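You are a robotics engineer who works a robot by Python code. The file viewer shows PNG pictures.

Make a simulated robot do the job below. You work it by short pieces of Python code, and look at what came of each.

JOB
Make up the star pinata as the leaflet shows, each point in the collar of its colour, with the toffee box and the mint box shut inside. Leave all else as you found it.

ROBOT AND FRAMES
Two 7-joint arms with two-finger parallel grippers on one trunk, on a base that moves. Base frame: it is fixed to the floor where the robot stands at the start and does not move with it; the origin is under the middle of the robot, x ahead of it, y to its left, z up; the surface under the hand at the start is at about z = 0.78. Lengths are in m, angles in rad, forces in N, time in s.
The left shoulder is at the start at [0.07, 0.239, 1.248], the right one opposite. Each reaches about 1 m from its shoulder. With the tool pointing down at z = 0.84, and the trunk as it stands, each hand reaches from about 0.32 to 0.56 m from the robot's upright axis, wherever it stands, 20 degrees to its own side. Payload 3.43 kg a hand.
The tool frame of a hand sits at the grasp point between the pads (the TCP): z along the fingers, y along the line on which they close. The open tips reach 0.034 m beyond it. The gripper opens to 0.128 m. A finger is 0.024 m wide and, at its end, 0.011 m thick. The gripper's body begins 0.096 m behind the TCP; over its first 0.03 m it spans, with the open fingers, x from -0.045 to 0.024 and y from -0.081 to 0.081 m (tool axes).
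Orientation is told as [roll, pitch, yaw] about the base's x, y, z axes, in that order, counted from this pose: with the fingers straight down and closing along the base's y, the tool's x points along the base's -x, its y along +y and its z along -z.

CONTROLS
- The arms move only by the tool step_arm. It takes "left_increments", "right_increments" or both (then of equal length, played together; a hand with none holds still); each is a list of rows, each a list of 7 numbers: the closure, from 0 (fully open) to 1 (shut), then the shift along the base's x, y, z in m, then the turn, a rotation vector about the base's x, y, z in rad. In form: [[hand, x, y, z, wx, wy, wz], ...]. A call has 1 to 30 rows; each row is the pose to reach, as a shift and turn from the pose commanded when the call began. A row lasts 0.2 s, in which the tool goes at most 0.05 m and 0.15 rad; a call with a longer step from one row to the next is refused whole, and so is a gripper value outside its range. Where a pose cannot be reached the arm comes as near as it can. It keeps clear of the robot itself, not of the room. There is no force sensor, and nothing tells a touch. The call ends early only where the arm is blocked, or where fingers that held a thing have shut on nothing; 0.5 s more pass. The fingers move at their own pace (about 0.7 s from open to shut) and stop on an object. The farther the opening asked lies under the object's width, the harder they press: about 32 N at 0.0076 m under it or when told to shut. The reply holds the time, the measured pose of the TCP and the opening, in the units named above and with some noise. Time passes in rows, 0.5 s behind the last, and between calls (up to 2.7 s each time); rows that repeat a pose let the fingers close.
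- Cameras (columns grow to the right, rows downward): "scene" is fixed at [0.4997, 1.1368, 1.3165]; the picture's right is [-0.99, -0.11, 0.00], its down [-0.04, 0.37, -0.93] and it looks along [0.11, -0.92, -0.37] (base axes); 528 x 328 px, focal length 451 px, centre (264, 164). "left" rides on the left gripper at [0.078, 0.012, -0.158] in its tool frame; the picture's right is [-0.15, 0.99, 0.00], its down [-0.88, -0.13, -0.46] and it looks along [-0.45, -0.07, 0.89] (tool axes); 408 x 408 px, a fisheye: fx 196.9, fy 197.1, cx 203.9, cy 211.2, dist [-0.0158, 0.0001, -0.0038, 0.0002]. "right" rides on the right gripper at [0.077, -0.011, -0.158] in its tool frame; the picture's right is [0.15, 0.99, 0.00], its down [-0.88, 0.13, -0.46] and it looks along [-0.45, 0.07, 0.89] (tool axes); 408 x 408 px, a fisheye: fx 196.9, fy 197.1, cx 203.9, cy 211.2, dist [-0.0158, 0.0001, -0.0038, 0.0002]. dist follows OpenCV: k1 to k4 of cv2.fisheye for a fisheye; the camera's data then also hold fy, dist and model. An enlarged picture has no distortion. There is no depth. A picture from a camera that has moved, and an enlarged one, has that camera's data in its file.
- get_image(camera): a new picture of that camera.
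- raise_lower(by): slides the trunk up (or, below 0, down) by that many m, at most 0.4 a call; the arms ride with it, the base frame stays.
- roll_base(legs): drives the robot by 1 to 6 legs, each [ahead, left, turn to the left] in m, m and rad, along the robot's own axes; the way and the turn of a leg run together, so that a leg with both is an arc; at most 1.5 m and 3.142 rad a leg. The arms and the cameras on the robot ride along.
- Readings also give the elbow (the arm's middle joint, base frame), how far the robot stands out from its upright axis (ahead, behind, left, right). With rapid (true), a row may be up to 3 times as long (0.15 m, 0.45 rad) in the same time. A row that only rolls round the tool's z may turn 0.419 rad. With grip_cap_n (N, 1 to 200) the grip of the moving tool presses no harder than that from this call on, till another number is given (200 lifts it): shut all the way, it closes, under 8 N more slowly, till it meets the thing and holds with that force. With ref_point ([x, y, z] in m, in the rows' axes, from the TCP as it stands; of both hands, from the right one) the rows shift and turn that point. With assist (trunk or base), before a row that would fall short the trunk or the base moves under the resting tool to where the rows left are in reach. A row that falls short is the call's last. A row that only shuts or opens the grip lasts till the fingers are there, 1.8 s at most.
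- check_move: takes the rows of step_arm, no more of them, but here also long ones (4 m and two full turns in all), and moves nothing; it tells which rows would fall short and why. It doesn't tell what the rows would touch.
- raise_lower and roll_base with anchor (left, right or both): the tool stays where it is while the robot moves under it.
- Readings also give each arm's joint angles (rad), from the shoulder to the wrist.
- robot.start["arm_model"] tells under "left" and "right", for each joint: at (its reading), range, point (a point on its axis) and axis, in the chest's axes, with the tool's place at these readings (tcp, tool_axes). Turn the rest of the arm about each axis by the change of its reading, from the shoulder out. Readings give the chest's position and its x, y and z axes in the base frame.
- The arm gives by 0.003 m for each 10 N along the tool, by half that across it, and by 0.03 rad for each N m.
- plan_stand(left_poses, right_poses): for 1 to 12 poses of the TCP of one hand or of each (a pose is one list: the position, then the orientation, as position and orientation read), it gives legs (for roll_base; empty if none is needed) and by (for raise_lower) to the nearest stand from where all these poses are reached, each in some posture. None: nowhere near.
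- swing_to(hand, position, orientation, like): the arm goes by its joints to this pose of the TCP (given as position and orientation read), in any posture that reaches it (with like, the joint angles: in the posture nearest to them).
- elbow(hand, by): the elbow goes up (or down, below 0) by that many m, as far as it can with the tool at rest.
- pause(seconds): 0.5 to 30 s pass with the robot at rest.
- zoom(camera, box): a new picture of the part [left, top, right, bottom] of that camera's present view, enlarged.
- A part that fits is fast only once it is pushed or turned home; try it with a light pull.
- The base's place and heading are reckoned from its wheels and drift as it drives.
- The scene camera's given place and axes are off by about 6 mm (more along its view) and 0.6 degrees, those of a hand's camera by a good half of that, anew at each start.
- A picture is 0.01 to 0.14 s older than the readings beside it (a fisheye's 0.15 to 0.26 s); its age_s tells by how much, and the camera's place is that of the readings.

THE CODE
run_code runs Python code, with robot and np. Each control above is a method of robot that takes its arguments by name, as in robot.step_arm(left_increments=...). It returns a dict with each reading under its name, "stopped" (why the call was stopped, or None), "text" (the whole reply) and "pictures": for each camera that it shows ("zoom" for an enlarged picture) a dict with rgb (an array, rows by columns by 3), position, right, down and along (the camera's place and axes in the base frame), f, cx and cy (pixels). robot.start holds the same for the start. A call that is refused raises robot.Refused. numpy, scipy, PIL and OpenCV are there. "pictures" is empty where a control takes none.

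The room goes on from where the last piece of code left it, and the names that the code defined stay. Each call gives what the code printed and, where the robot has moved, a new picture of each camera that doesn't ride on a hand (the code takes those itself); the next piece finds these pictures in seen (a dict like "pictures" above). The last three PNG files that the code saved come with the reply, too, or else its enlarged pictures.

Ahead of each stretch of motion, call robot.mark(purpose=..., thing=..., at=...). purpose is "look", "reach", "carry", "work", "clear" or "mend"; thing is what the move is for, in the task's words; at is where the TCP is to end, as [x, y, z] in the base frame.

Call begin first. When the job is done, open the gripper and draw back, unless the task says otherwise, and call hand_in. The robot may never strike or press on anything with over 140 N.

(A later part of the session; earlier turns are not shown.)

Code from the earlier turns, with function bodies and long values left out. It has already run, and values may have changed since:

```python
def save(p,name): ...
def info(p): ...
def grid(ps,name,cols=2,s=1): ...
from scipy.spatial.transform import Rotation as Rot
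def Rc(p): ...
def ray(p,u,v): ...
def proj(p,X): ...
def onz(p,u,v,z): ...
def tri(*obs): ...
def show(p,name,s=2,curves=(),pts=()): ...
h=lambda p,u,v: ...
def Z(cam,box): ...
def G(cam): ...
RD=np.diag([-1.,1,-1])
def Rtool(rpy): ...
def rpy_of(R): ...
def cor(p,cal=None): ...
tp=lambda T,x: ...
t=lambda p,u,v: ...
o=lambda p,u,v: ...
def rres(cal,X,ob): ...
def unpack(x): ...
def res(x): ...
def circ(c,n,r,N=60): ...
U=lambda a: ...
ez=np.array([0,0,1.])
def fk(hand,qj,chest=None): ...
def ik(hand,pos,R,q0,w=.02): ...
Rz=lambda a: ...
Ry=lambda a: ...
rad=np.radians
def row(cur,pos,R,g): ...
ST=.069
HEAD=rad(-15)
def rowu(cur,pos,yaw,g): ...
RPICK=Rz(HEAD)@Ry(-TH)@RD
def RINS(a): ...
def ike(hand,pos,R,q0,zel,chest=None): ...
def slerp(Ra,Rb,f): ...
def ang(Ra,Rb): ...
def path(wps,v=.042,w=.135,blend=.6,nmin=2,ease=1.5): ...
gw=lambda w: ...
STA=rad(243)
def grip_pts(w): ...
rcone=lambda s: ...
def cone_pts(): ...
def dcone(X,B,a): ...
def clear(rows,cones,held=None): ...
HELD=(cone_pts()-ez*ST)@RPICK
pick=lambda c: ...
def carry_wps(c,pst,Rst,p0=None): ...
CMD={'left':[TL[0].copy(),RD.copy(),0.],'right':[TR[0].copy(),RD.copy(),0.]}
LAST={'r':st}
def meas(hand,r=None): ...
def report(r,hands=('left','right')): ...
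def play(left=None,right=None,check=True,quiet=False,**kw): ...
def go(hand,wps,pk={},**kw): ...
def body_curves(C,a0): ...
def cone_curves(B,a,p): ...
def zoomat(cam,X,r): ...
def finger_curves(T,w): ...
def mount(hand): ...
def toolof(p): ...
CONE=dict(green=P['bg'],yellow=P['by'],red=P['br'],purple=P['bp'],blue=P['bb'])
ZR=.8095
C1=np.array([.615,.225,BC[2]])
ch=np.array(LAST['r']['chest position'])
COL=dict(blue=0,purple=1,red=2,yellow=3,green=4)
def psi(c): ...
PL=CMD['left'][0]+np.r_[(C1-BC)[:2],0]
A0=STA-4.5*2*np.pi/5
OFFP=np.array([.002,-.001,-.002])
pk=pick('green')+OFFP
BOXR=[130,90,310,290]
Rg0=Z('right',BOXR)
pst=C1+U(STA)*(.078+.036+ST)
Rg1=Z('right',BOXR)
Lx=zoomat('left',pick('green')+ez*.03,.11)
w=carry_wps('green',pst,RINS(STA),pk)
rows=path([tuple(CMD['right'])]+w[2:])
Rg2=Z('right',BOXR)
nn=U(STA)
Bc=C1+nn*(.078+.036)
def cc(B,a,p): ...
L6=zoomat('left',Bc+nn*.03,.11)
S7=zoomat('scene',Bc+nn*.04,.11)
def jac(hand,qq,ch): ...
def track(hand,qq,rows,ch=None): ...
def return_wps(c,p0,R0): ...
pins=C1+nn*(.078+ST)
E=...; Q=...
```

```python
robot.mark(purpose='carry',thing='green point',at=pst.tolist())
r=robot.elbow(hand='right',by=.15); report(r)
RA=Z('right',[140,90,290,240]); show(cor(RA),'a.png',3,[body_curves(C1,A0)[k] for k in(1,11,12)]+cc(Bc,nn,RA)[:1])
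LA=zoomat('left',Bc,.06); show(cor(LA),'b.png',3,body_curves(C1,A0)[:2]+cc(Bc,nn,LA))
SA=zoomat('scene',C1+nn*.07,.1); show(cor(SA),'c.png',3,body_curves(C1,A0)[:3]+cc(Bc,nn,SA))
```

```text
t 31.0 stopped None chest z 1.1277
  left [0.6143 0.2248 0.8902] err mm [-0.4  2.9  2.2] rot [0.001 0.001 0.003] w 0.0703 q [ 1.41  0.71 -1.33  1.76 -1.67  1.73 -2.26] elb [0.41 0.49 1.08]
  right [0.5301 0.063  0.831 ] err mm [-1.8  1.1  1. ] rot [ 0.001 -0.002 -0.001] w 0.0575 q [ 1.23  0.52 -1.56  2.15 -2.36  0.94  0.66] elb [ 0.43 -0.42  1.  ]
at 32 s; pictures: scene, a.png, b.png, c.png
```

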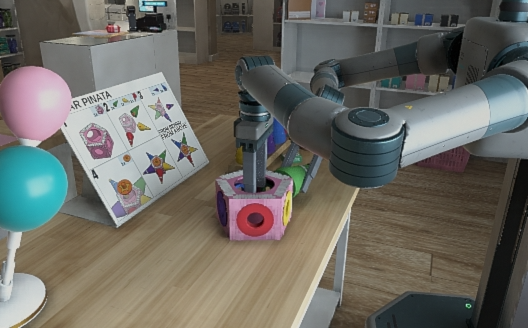

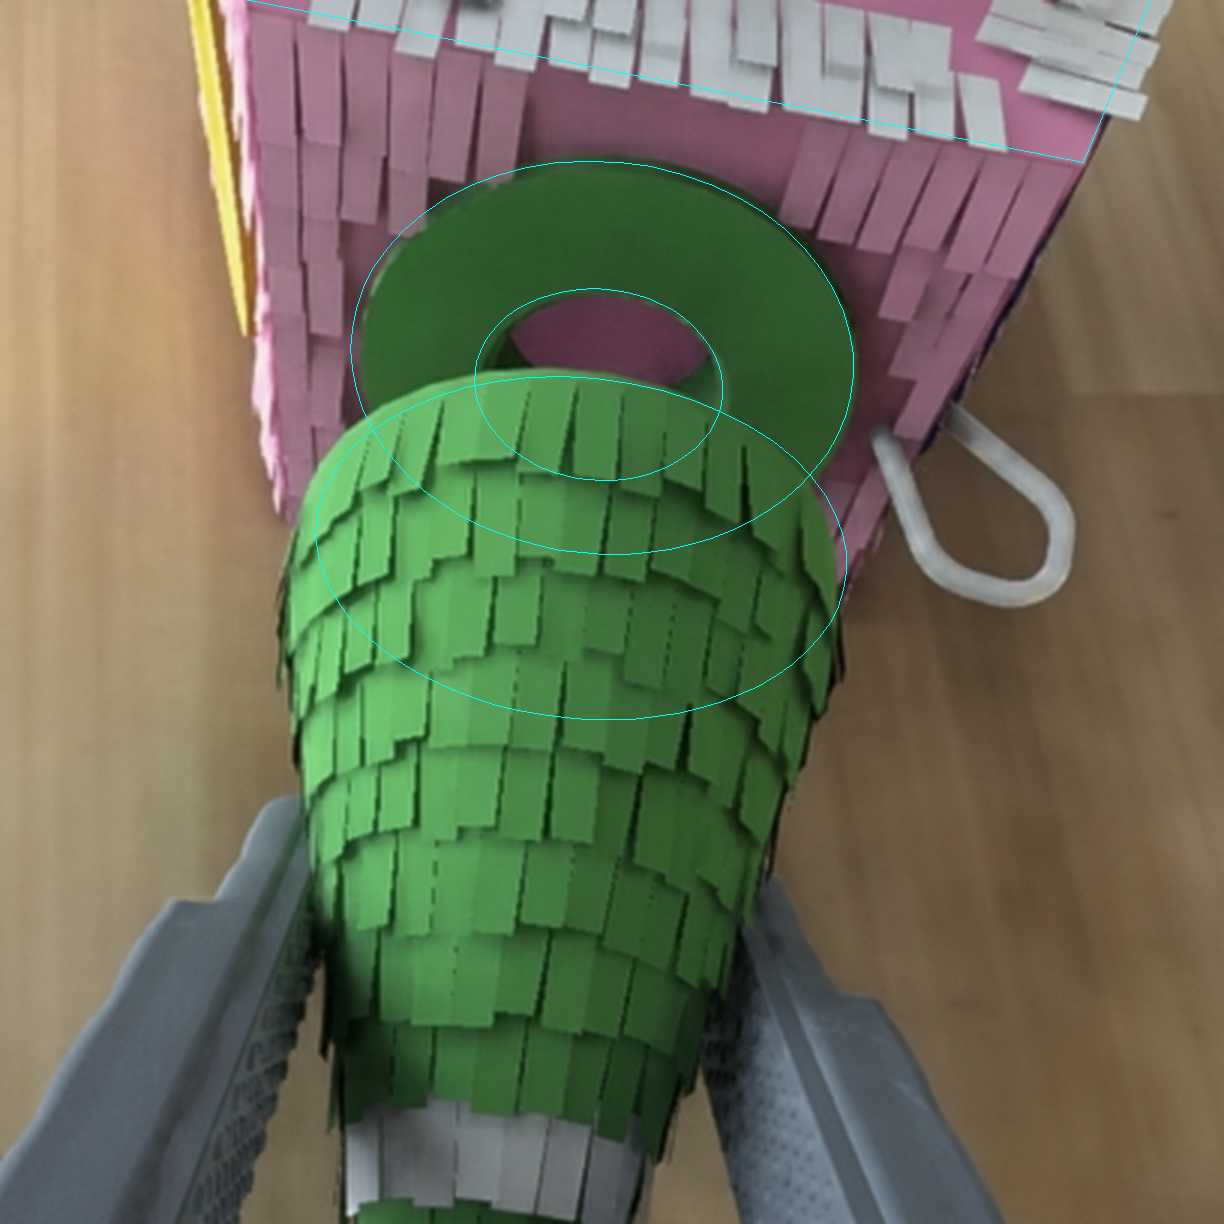

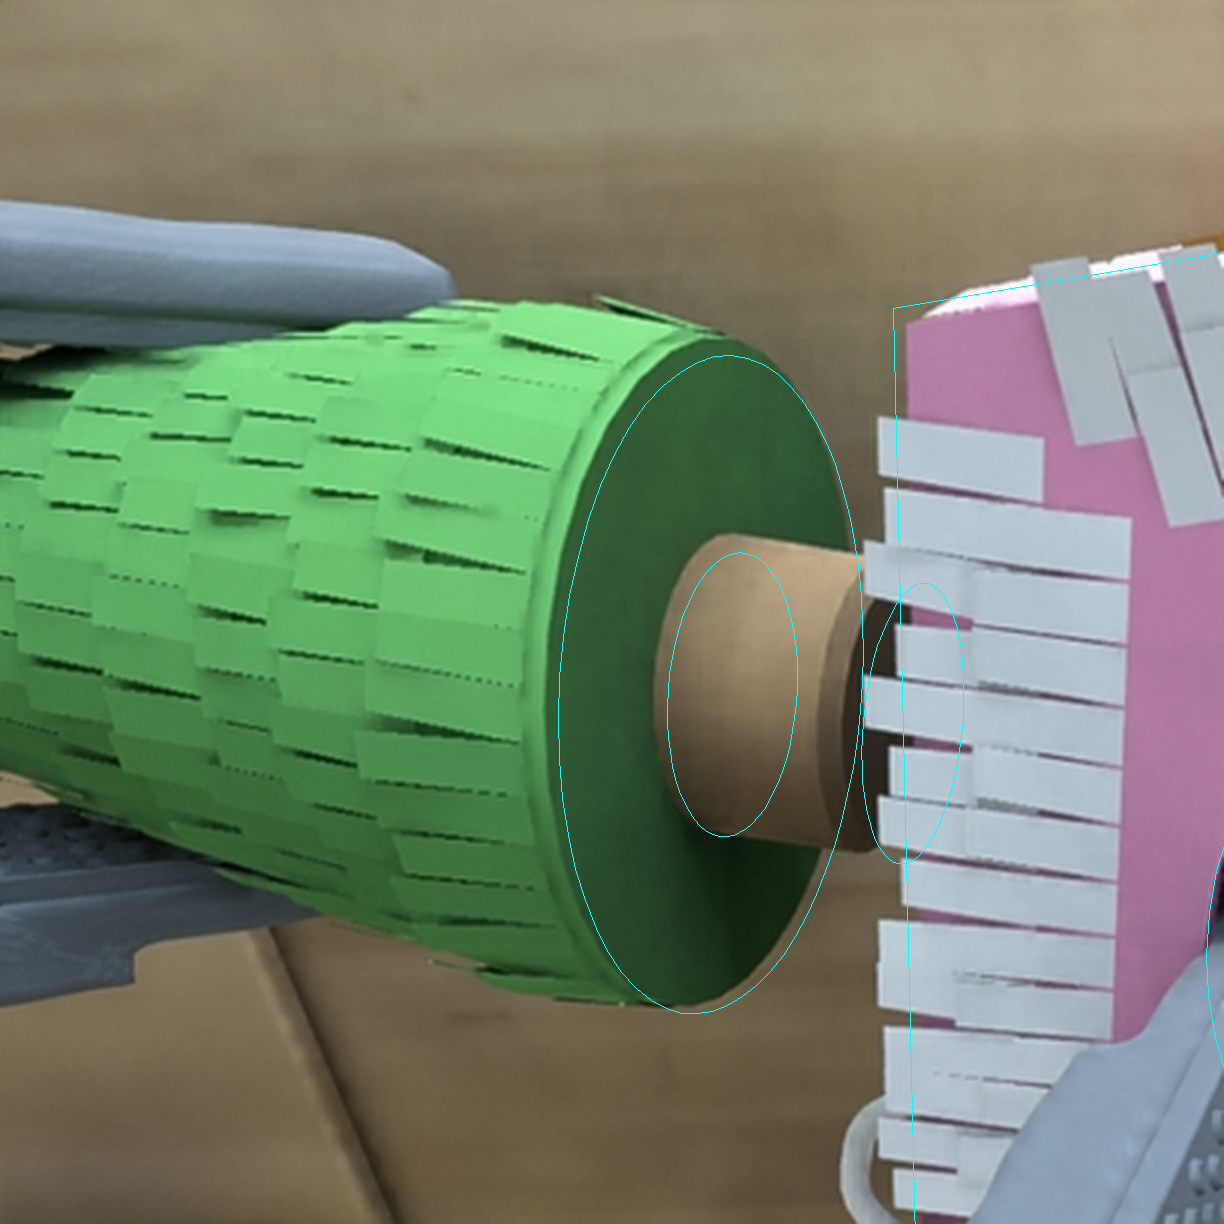

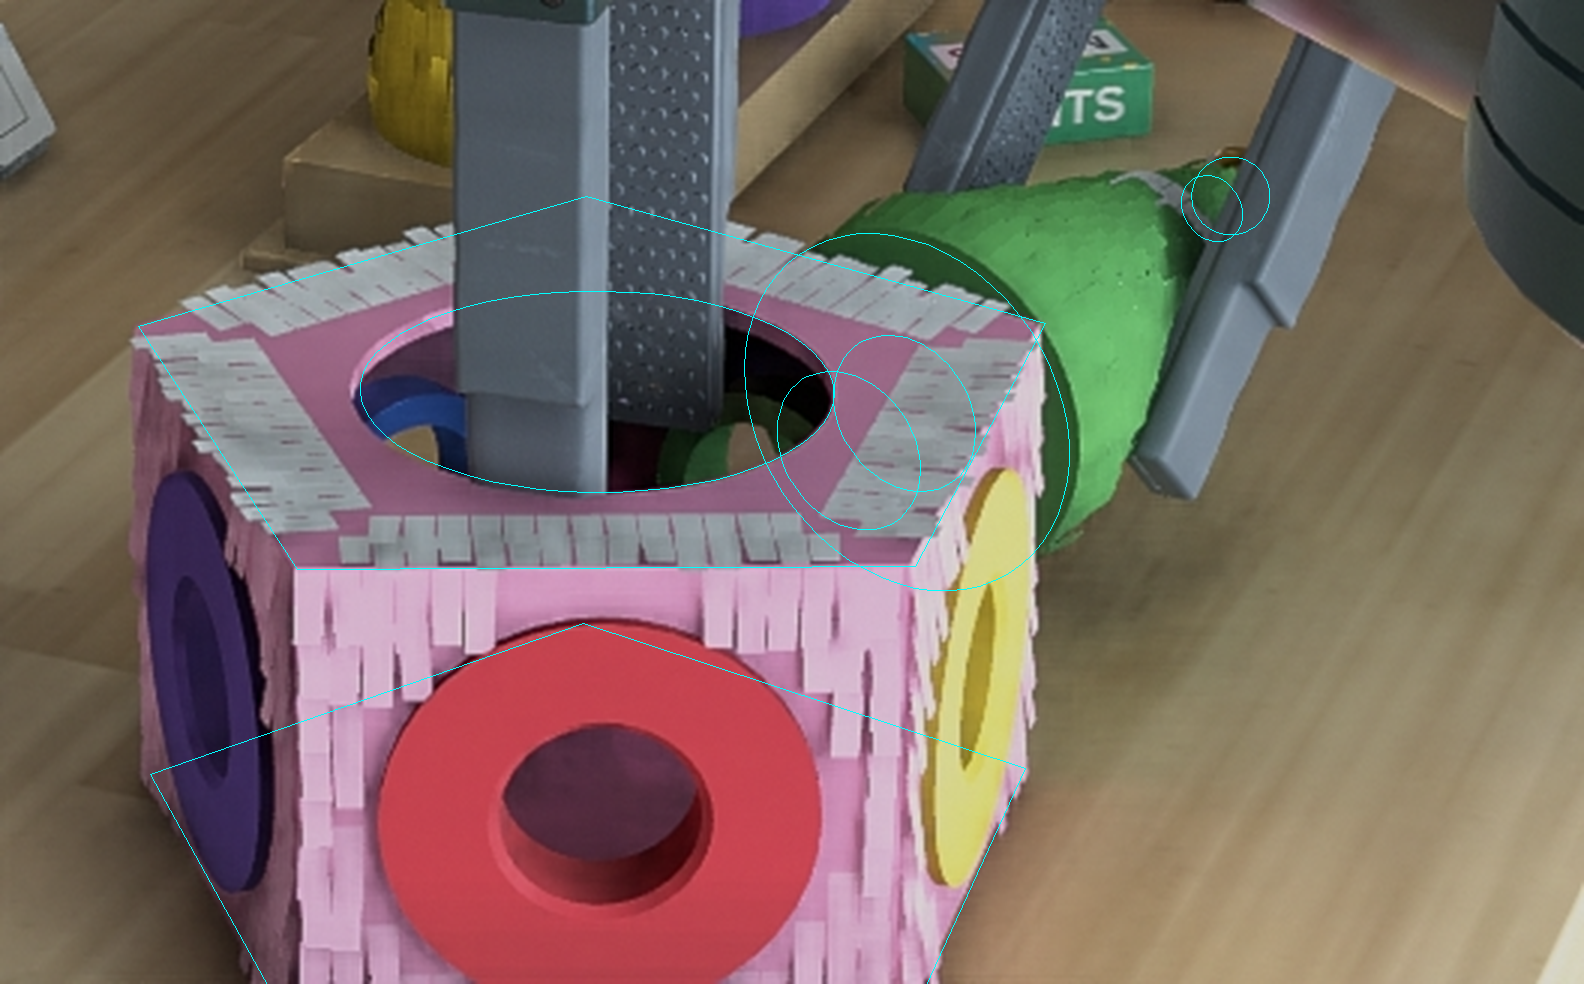

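```python
lat=RINS(STA)[:,1]
Ri=Rot.from_rotvec(lat*.008).as_matrix()@Rz(.005)@RINS(STA)
print((Ri@RINS(STA).T@nn))
p0=pst+lat*.0033-ez*.0027; gap0=.037
home=p0-nn*gap0
robot.mark(purpose='work',thing='green point',at=home.tolist())
r=play(right=[(home+nn*g,Ri,1) for g in(.032,.026,.021,.016,.011,.006,.002,-.002,-.005)])
def look_seat(A):
    Bh=C1+nn*.078
    a=Z('right',[140,90,290,240]); b=zoomat('left',C1+nn*.08,.11); c=zoomat('scene',C1+nn*.07,.1)
    show(cor(a),'a.png',2,[body_curves(C1,A)[1]]); show(cor(b),'b.png',2,body_curves(C1,A)[:2]+cone_curves(Bh,nn,b)); show(cor(c),'c.png',2,body_curves(C1,A)[:3]+cone_curves(Bh,nn,c))
    dl=(meas('left')[0]-CMD['left'][0]); dr=(meas('right')[0]-CMD['right'][0])
    print('axial mm: left',round(dl@nn*1e3,1),'right',round(dr@nn*1e3,1),'TCP distance',round((meas('right')[0]-meas('left')[0])@nn*1e3,1))
    return a,b,c
V1=look_seat(A0)
```

```text
[-0.4495 -0.8932 -0.008 ]
t 34.3 stopped None chest z 1.1271
  left [0.6159 0.2255 0.8894] err mm [1.2 3.6 1.4] rot [0.001 0.001 0.005] w 0.0703 q [ 1.41  0.71 -1.33  1.76 -1.67  1.73 -2.27] elb [0.42 0.5  1.08]
  right [0.5519 0.0951 0.8296] err mm [-2.  -2.8  2.3] rot [-0.001 -0.003 -0.003] w 0.0574 q [ 1.24  0.44 -1.56  2.05 -2.34  0.92  0.65] elb [ 0.45 -0.39  1.  ]
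axial mm: left -3.8 right 3.4 TCP distance 145.2
at 34 s; pictures: scene, a.png, b.png, c.png
```

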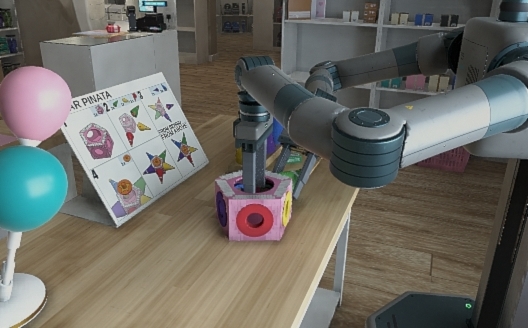

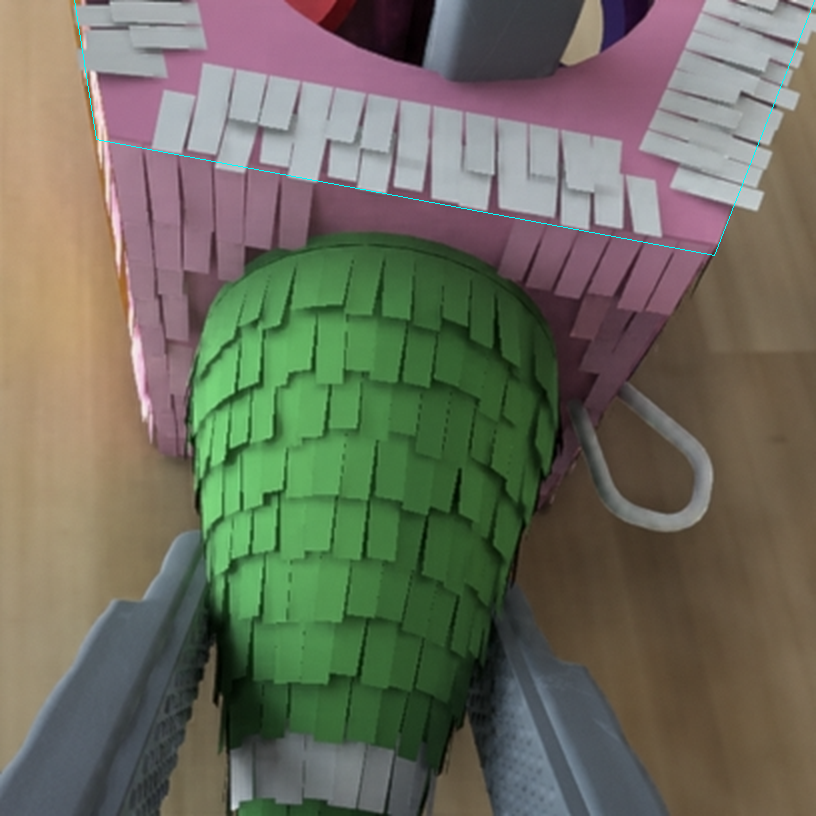

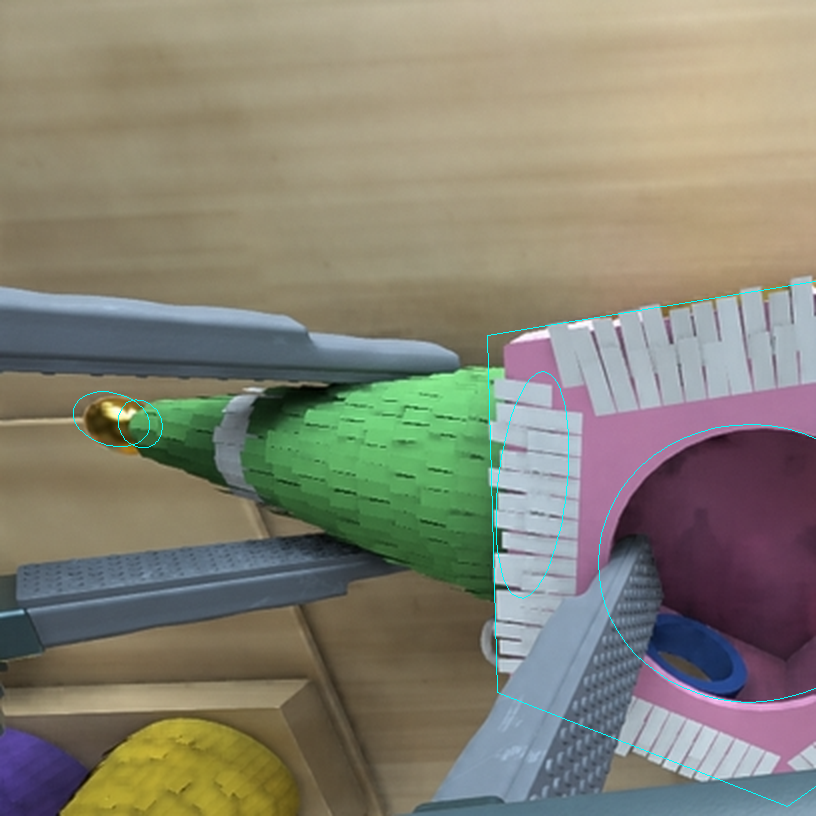

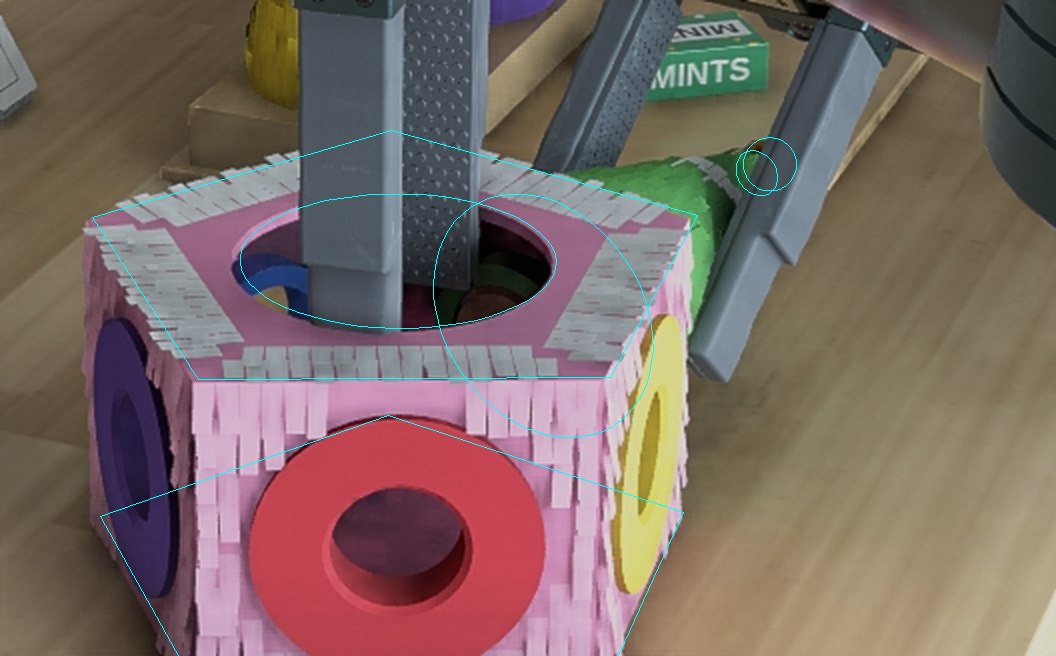

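```python
BOXS=[180,118,245,178]
s1=Z('right',BOXS); show(s1,'a.png',3); print(info(s1))
print(proj(cor(s1),np.array([C1+nn*d+ez*.04 for d in(.075,.078,.079)]))*3)
s2=zoomat('scene',C1+nn*.055,.04); show(s2,'b.png',2)
```

```text
{'position': [0.5141, 0.0483, 0.9971], 'right': [0.9293, -0.3537, 0.1062], 'down': [-0.3075, -0.9004, -0.3079], 'along': [0.2046, 0.2534, -0.9454], 'f': 1123.3, 'cx': 148.9, 'cy': 593.0, 'age_s': 0.176, 'cam': 'right'}
[[696.4074  93.0822]
 [690.5882 143.557 ]
 [688.633  160.5163]]
at 37 s; pictures: a.png, b.png
```

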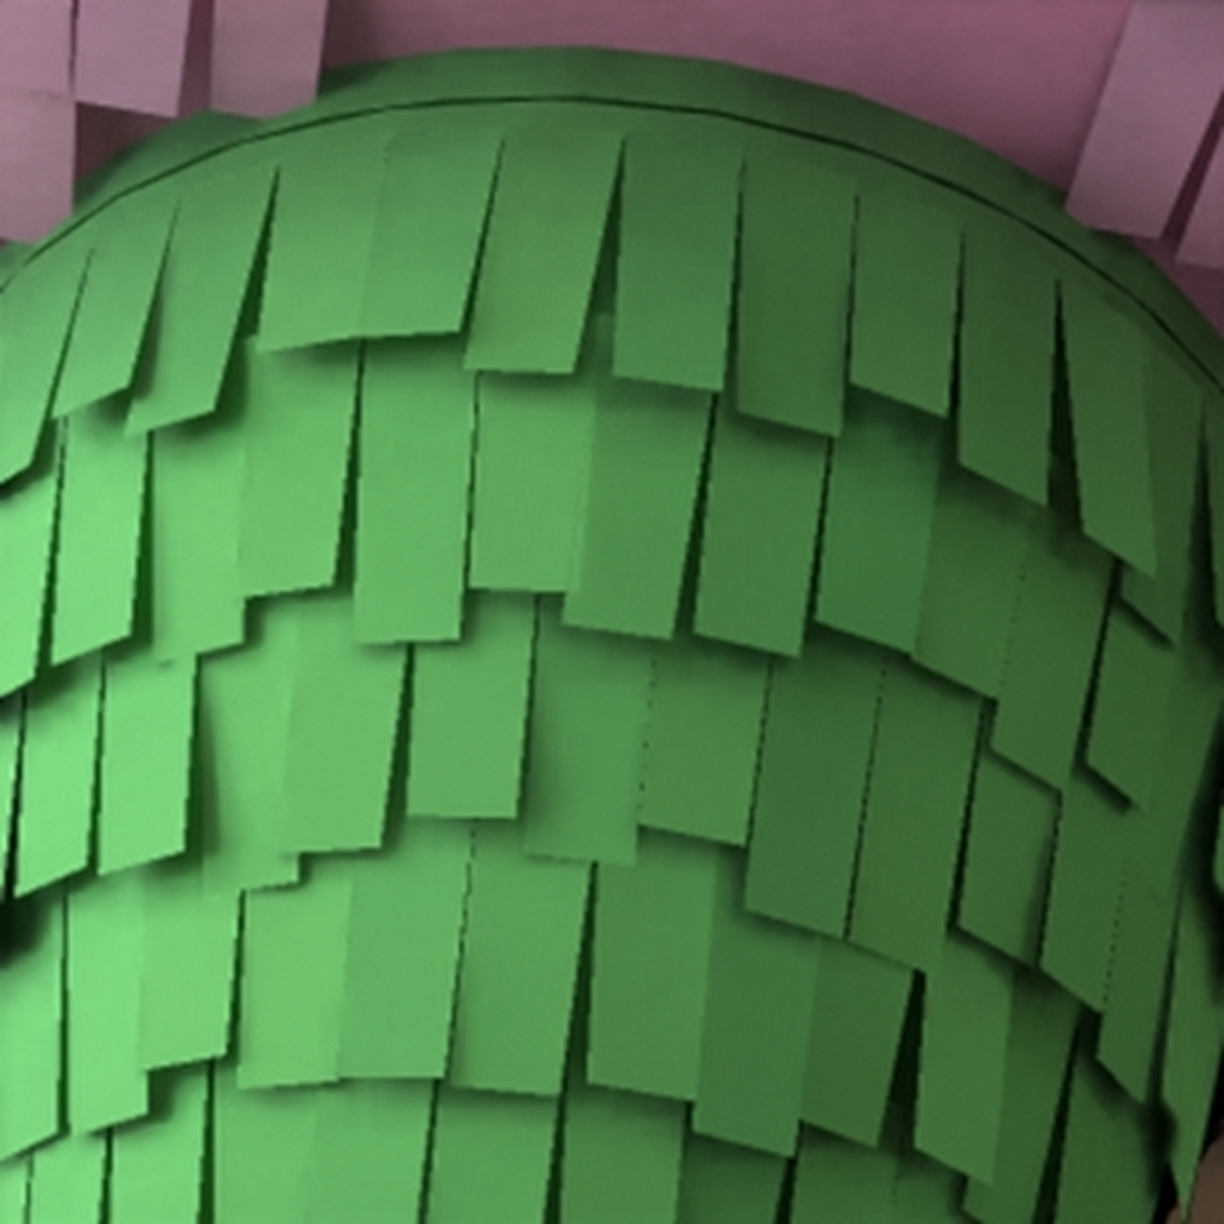

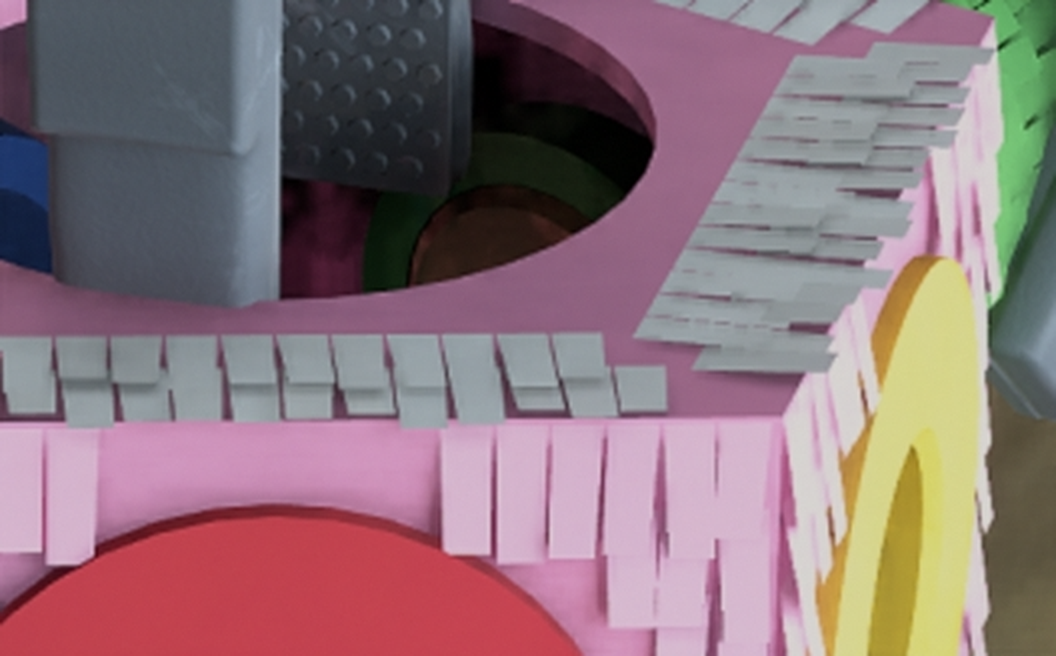

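```python
robot.mark(purpose='work',thing='green point',at=(home+nn*.002).tolist())
r=play(right=[(home+nn*g,Ri,1) for g in(-.001,.002)])
s3=Z('right',BOXS); grid([s1,s3],'a.png',s=2)
def ax():
    dl=(meas('left')[0]-CMD['left'][0]); dr=(meas('right')[0]-CMD['right'][0])
    print('axial mm: left',round(dl@nn*1e3,1),'right',round(dr@nn*1e3,1),'TCP distance',round((meas('right')[0]-meas('left')[0])@nn*1e3,1))
ax()
```

```text
t 37.6 stopped None chest z 1.1273
  left [0.6143 0.2249 0.8904] err mm [-0.4  3.   2.4] rot [0.001 0.001 0.003] w 0.0703 q [ 1.41  0.71 -1.33  1.77 -1.67  1.73 -2.26] elb [0.41 0.49 1.08]
  right [0.5502 0.0948 0.8287] err mm [-0.5  3.2  1.4] rot [-0.001 -0.003 -0.004] w 0.0574 q [ 1.24  0.44 -1.56  2.05 -2.35  0.92  0.65] elb [ 0.45 -0.4   1.  ]
axial mm: left -2.5 right -2.6 TCP distance 145.0
at 38 s; pictures: scene, a.png
```

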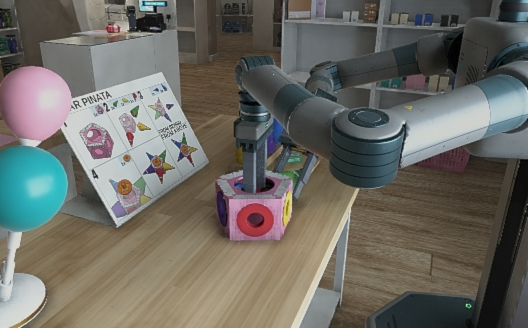

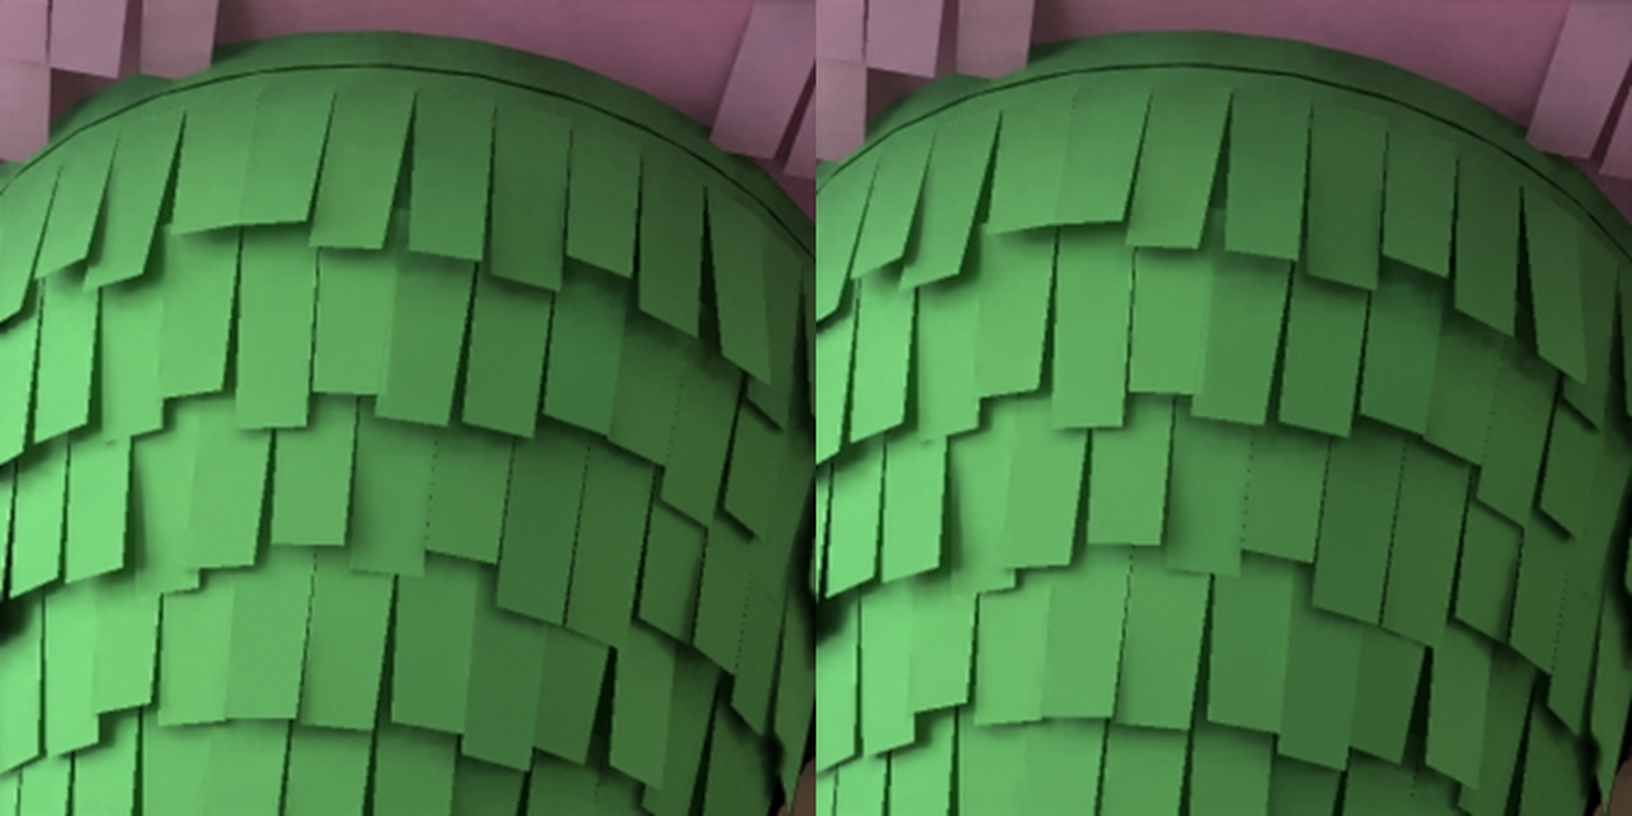

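```python
def release(c,home,Ri):
    g=gw(.085); pe=home-.07*Ri[:,2]+ez*.02
    robot.mark(purpose='clear',thing=c+' point',at=pe.tolist())
    h0=home-nn*.0005
    play(right=[(h0,Ri,gw(.066)),(h0-.002*Ri[:,2],Ri,gw(.08))]+path([(h0-.002*Ri[:,2],Ri,g),(pe,Ri,g,.7)]),quiet=True)
def turn(c):
    robot.mark(purpose='work',thing='pinata body',at=PL.tolist())
    go('left',[(PL,Rz(psi(c))@RD,gw(.082),.85)],quiet=True)
    return STA-(COL[c]+.5)*2*np.pi/5
def reach(c,rem):
    w=return_wps(c,home,Ri)
    rows=path([tuple(CMD['right'])]+w[2:]); cl=clear(rows,rem); print(len(rows),cl)
    assert cl.min()>.01
    robot.mark(purpose='reach',thing=c+' point',at=pick(c).tolist())
    play(right=rows)
release('green',home,Ri)
A=turn('yellow')
reach('yellow',['yellow','red','purple','blue'])
a=Z('right',BOXR); show(cor(a),'a.png',2,cone_curves(np.r_[CONE['yellow'][:2],ZR],ez,a))
b=zoomat('scene',C1,.2); show(cor(b),'b.png',2,body_curves(C1,A)[:3]+cone_curves(C1+U(STA+rad(72))*.078,U(STA+rad(72)),b))
```

```text
22 [0.09  0.082 0.073 0.065 0.065 0.071 0.072 0.069 0.064 0.057 0.052 0.049 0.047 0.044 0.042 0.04  0.037 0.03  0.022 0.015 0.013 0.013]
t 48.0 stopped None chest z 1.1287
  left [0.6148 0.2249 0.8904] err mm [0.1 3.  2.4] rot [-0.001  0.002 -0.006] w 0.0703 q [ 1.37  0.7  -1.28  1.76 -1.69  1.76 -1.02] elb [0.41 0.49 1.07]
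  right [ 0.6725 -0.08    0.877 ] err mm [-0.8  0.9  0.5] rot [-0.002  0.004 -0.004] w 0.0853 q [ 1.84  0.26 -2.14  1.95 -2.26  1.37 -0.99] elb [ 0.48 -0.32  1.22]
at 48 s; pictures: scene, a.png, b.png
```

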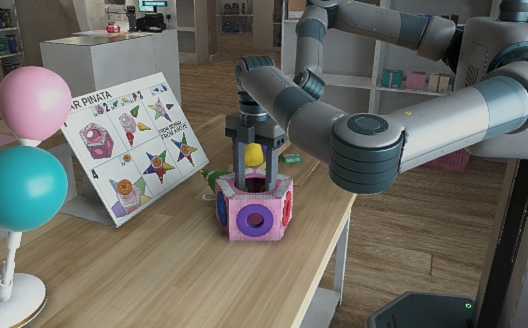

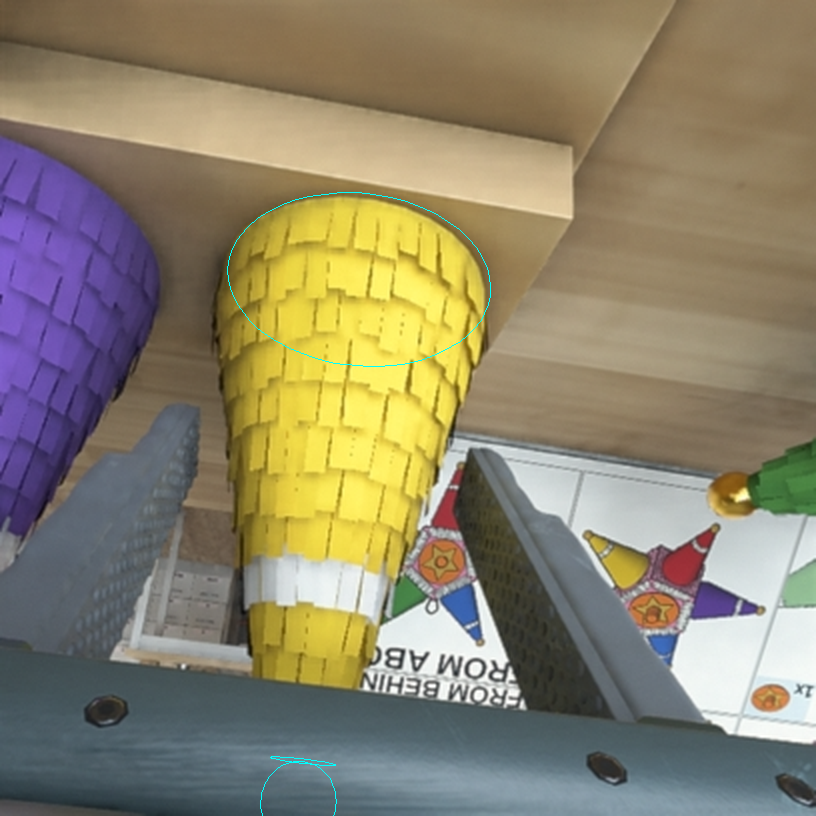

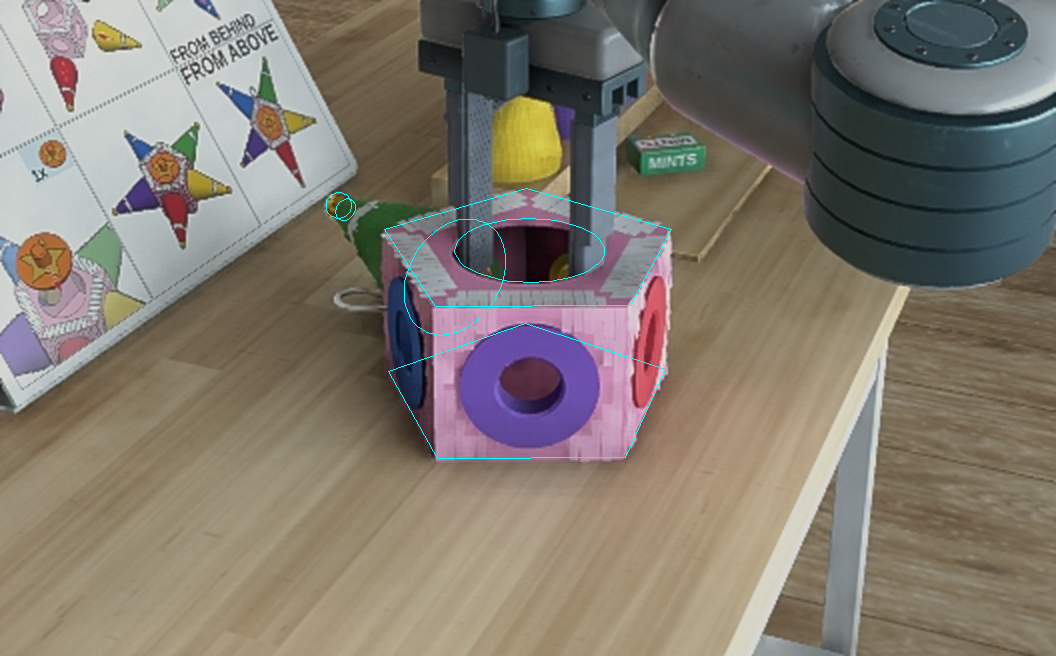

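```python
PST=p0.copy(); RI=Rot.from_rotvec(lat*.006).as_matrix()@RINS(STA)
def grip_carry(c,rem,d=np.zeros(3),pend=None,Rend=None):
    pend=PST if pend is None else pend; Rend=RI if Rend is None else Rend
    pk=CMD['right'][0]+d
    robot.mark(purpose='reach',thing=c+' point',at=pk.tolist())
    r=play(right=[(pk,RPICK,gw(.07)),(pk,RPICK,1)],quiet=True); print('width',r['right_grip_width'])
    assert .052<r['right_grip_width']<.063
    g0=Z('right',BOXR)
    rows=path(carry_wps(c,pend,Rend,pk)); cl=clear(rows,rem,HELD); print(len(rows),cl.min()); assert cl.min()>.015
    Q,E=track('right',r['right_joint angles'],rows); print('elbow lowest',E[:,2].min().round(2))
    assert E[:,2].min()>.88
    robot.mark(purpose='carry',thing=c+' point',at=pend.tolist())
    play(right=rows); return g0
def look_align(c,A):
    k=3+2*COL[c]; bc=body_curves(C1,A)
    a=Z('right',[140,90,290,240]); show(cor(a),'a.png',3,[bc[1],bc[k],bc[k+1]]+cc(Bc,nn,a)[:1])
    try: b=zoomat('left',Bc,.07); show(cor(b),'b.png',2,bc[:2]+cc(Bc,nn,b))
    except Exception as e: b=None; print(e)
    c_=zoomat('scene',C1+nn*.07,.1); show(cor(c_),'c.png',3,bc[:3]+cc(Bc,nn,c_)); ax()
    return a,b,c_
g0=grip_carry('yellow',['red','purple','blue'],-.0013*U(HEAD))
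VA=look_align('yellow',A)
```

```text
width 0.0574
23 0.022
elbow lowest 0.99
t 54.4 stopped None chest z 1.129
  left [0.6148 0.225  0.8904] err mm [0.1 3.1 2.4] rot [-0.002  0.    -0.002] w 0.0703 q [ 1.37  0.7  -1.28  1.76 -1.69  1.76 -1.02] elb [0.41 0.49 1.07]
  right [0.5331 0.0611 0.8293] err mm [-1.8  0.7  2. ] rot [ 0.    -0.005 -0.   ] w 0.058 q [ 1.21  0.53 -1.54  2.14 -2.37  0.93  0.64] elb [ 0.43 -0.43  0.99]
axial mm: left -2.8 right 0.2 TCP distance 183.1
at 55 s; pictures: scene, a.png, b.png, c.png
```

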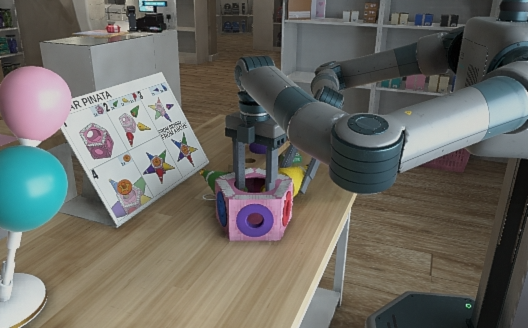

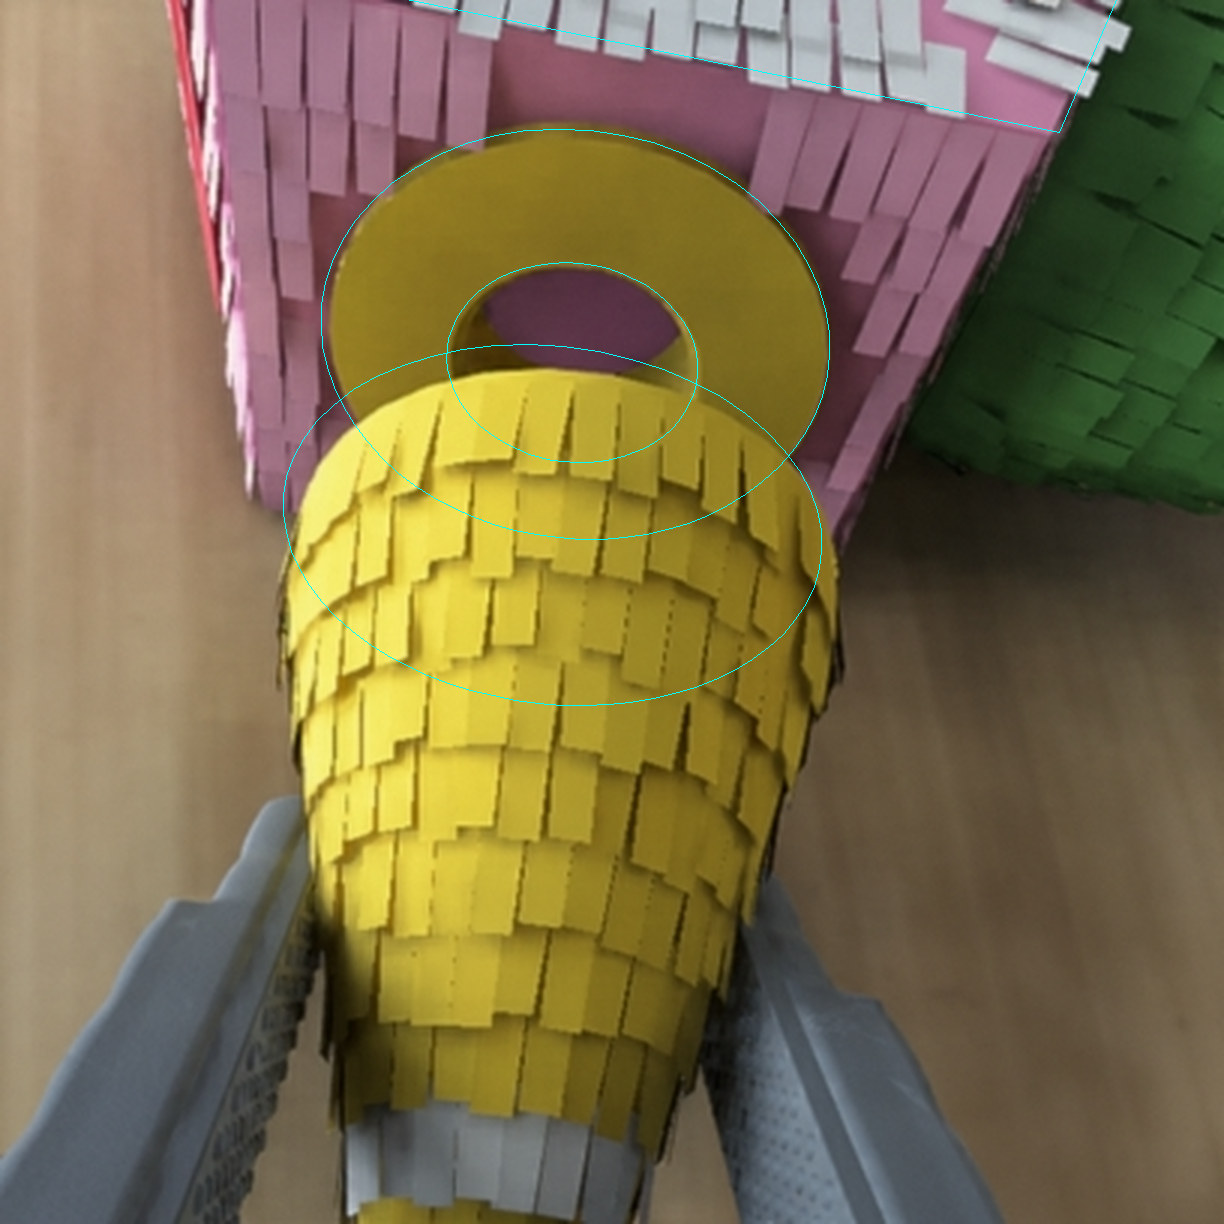

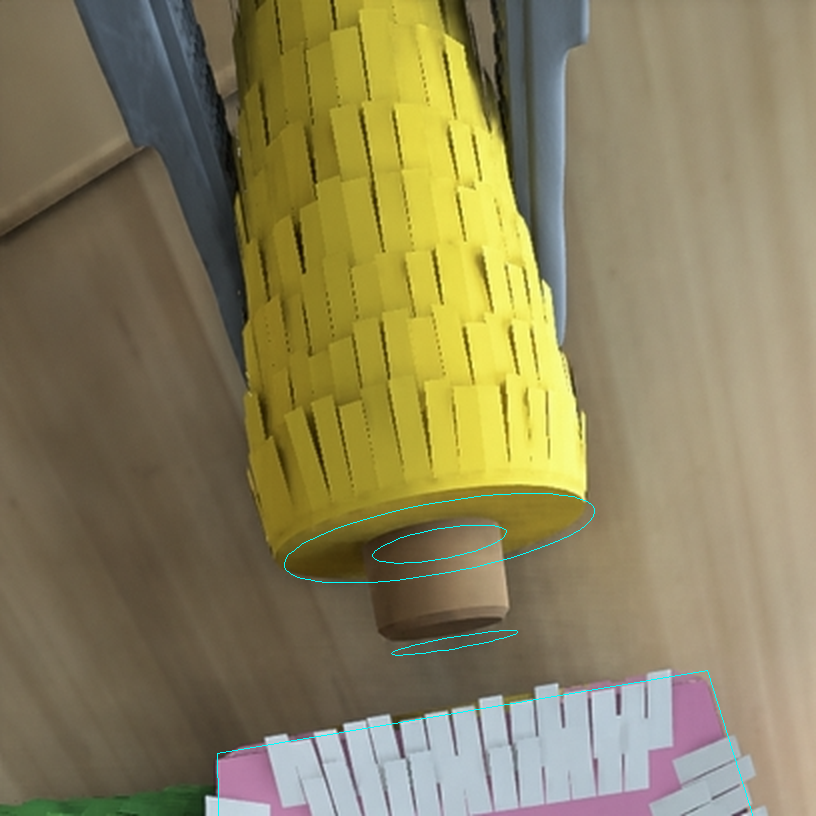

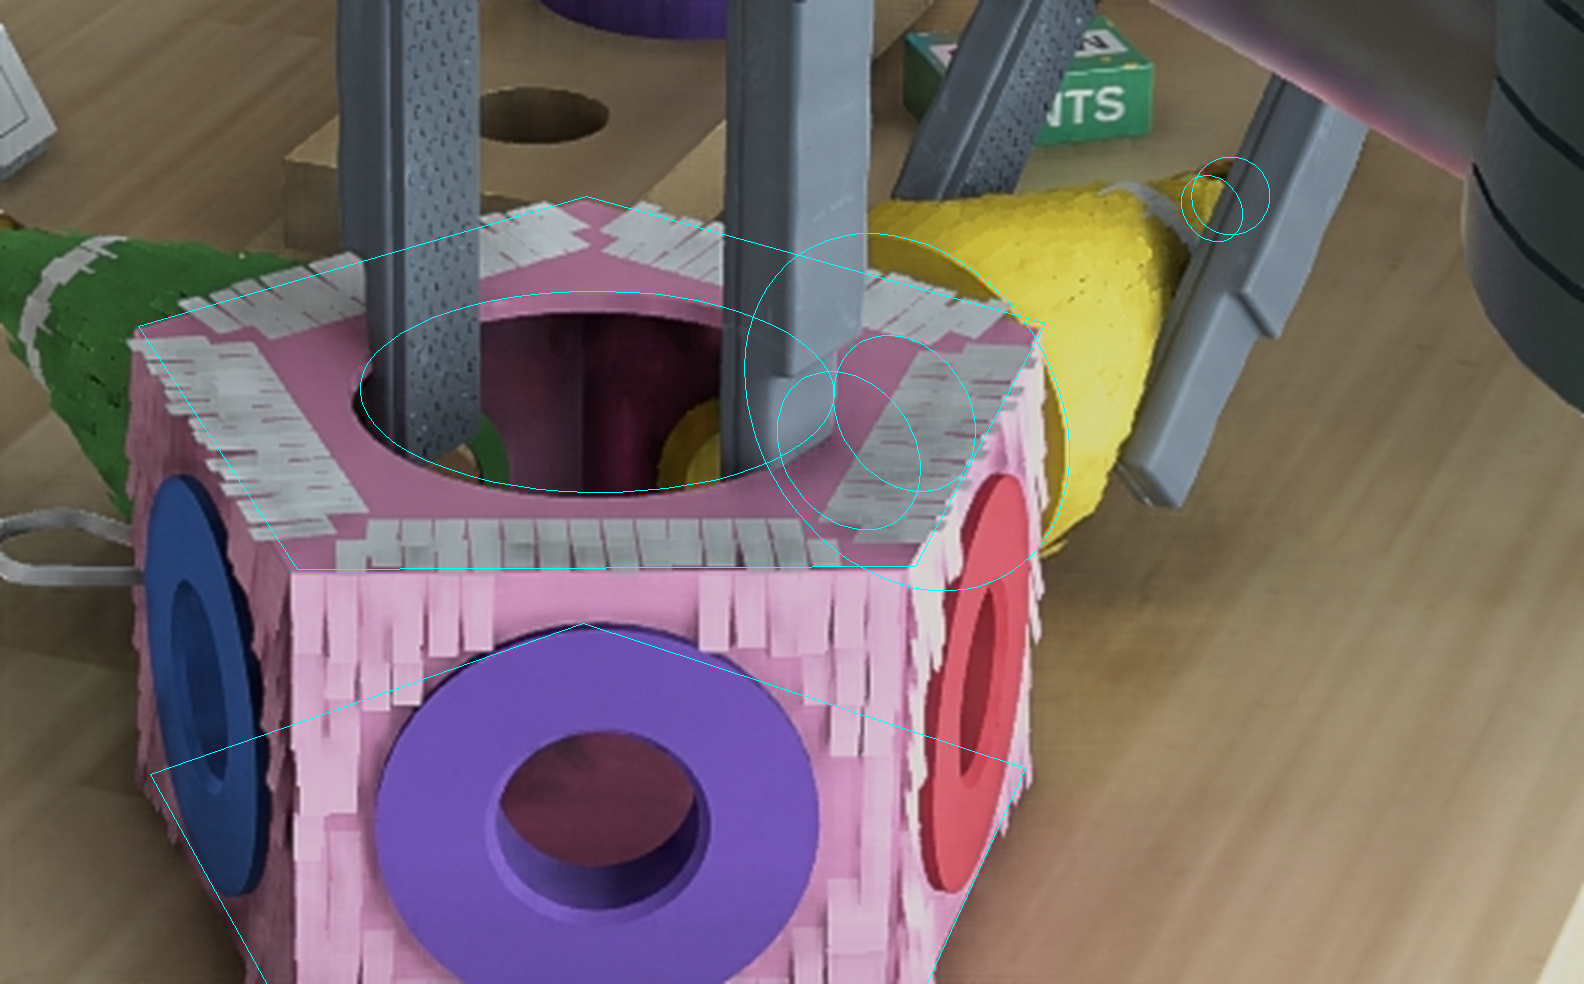

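```python
def press(c,dlat,dz,gap,R):
    home=CMD['right'][0]+lat*dlat+ez*dz-nn*gap
    robot.mark(purpose='work',thing=c+' point',at=home.tolist())
    play(right=[(home+nn*g,R,1) for g in(.032,.025,.019,.013,.007,.002,-.002,-.005)],quiet=True); ax()
    return home,Z('right',BOXS)
def pull(c,home,R):
    robot.mark(purpose='work',thing=c+' point',at=(home+nn*.002).tolist())
    play(right=[(home+nn*g,R,1) for g in(-.001,.0017)],quiet=True); ax()
    return Z('right',BOXS)
Ri=Rot.from_rotvec(lat*.002).as_matrix()@RINS(STA)
home,sa=press('yellow',-.0014,.0005,.0383,Ri)
if (meas('right')[0]-meas('left')[0])@nn<.1475:
    sb=pull('yellow',home,Ri); grid([sa,sb],'a.png',s=2)
else: show(sa,'a.png',2)
report(LAST['r'])
```

```text
axial mm: left -5.0 right 1.8 TCP distance 143.6
axial mm: left -3.0 right -1.6 TCP distance 144.9
t 57.8 stopped None chest z 1.1282
  left [0.6158 0.2247 0.8897] err mm [1.1 2.8 1.7] rot [-0.002  0.003  0.002] w 0.0703 q [ 1.37  0.7  -1.28  1.76 -1.69  1.76 -1.02] elb [0.41 0.49 1.07]
  right [0.5496 0.0958 0.8296] err mm [-0.6  2.1  1.8] rot [ 0.001  0.001 -0.002] w 0.058 q [ 1.23  0.44 -1.54  2.05 -2.34  0.93  0.65] elb [ 0.45 -0.39  1.  ]
at 58 s; pictures: scene, a.png
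```

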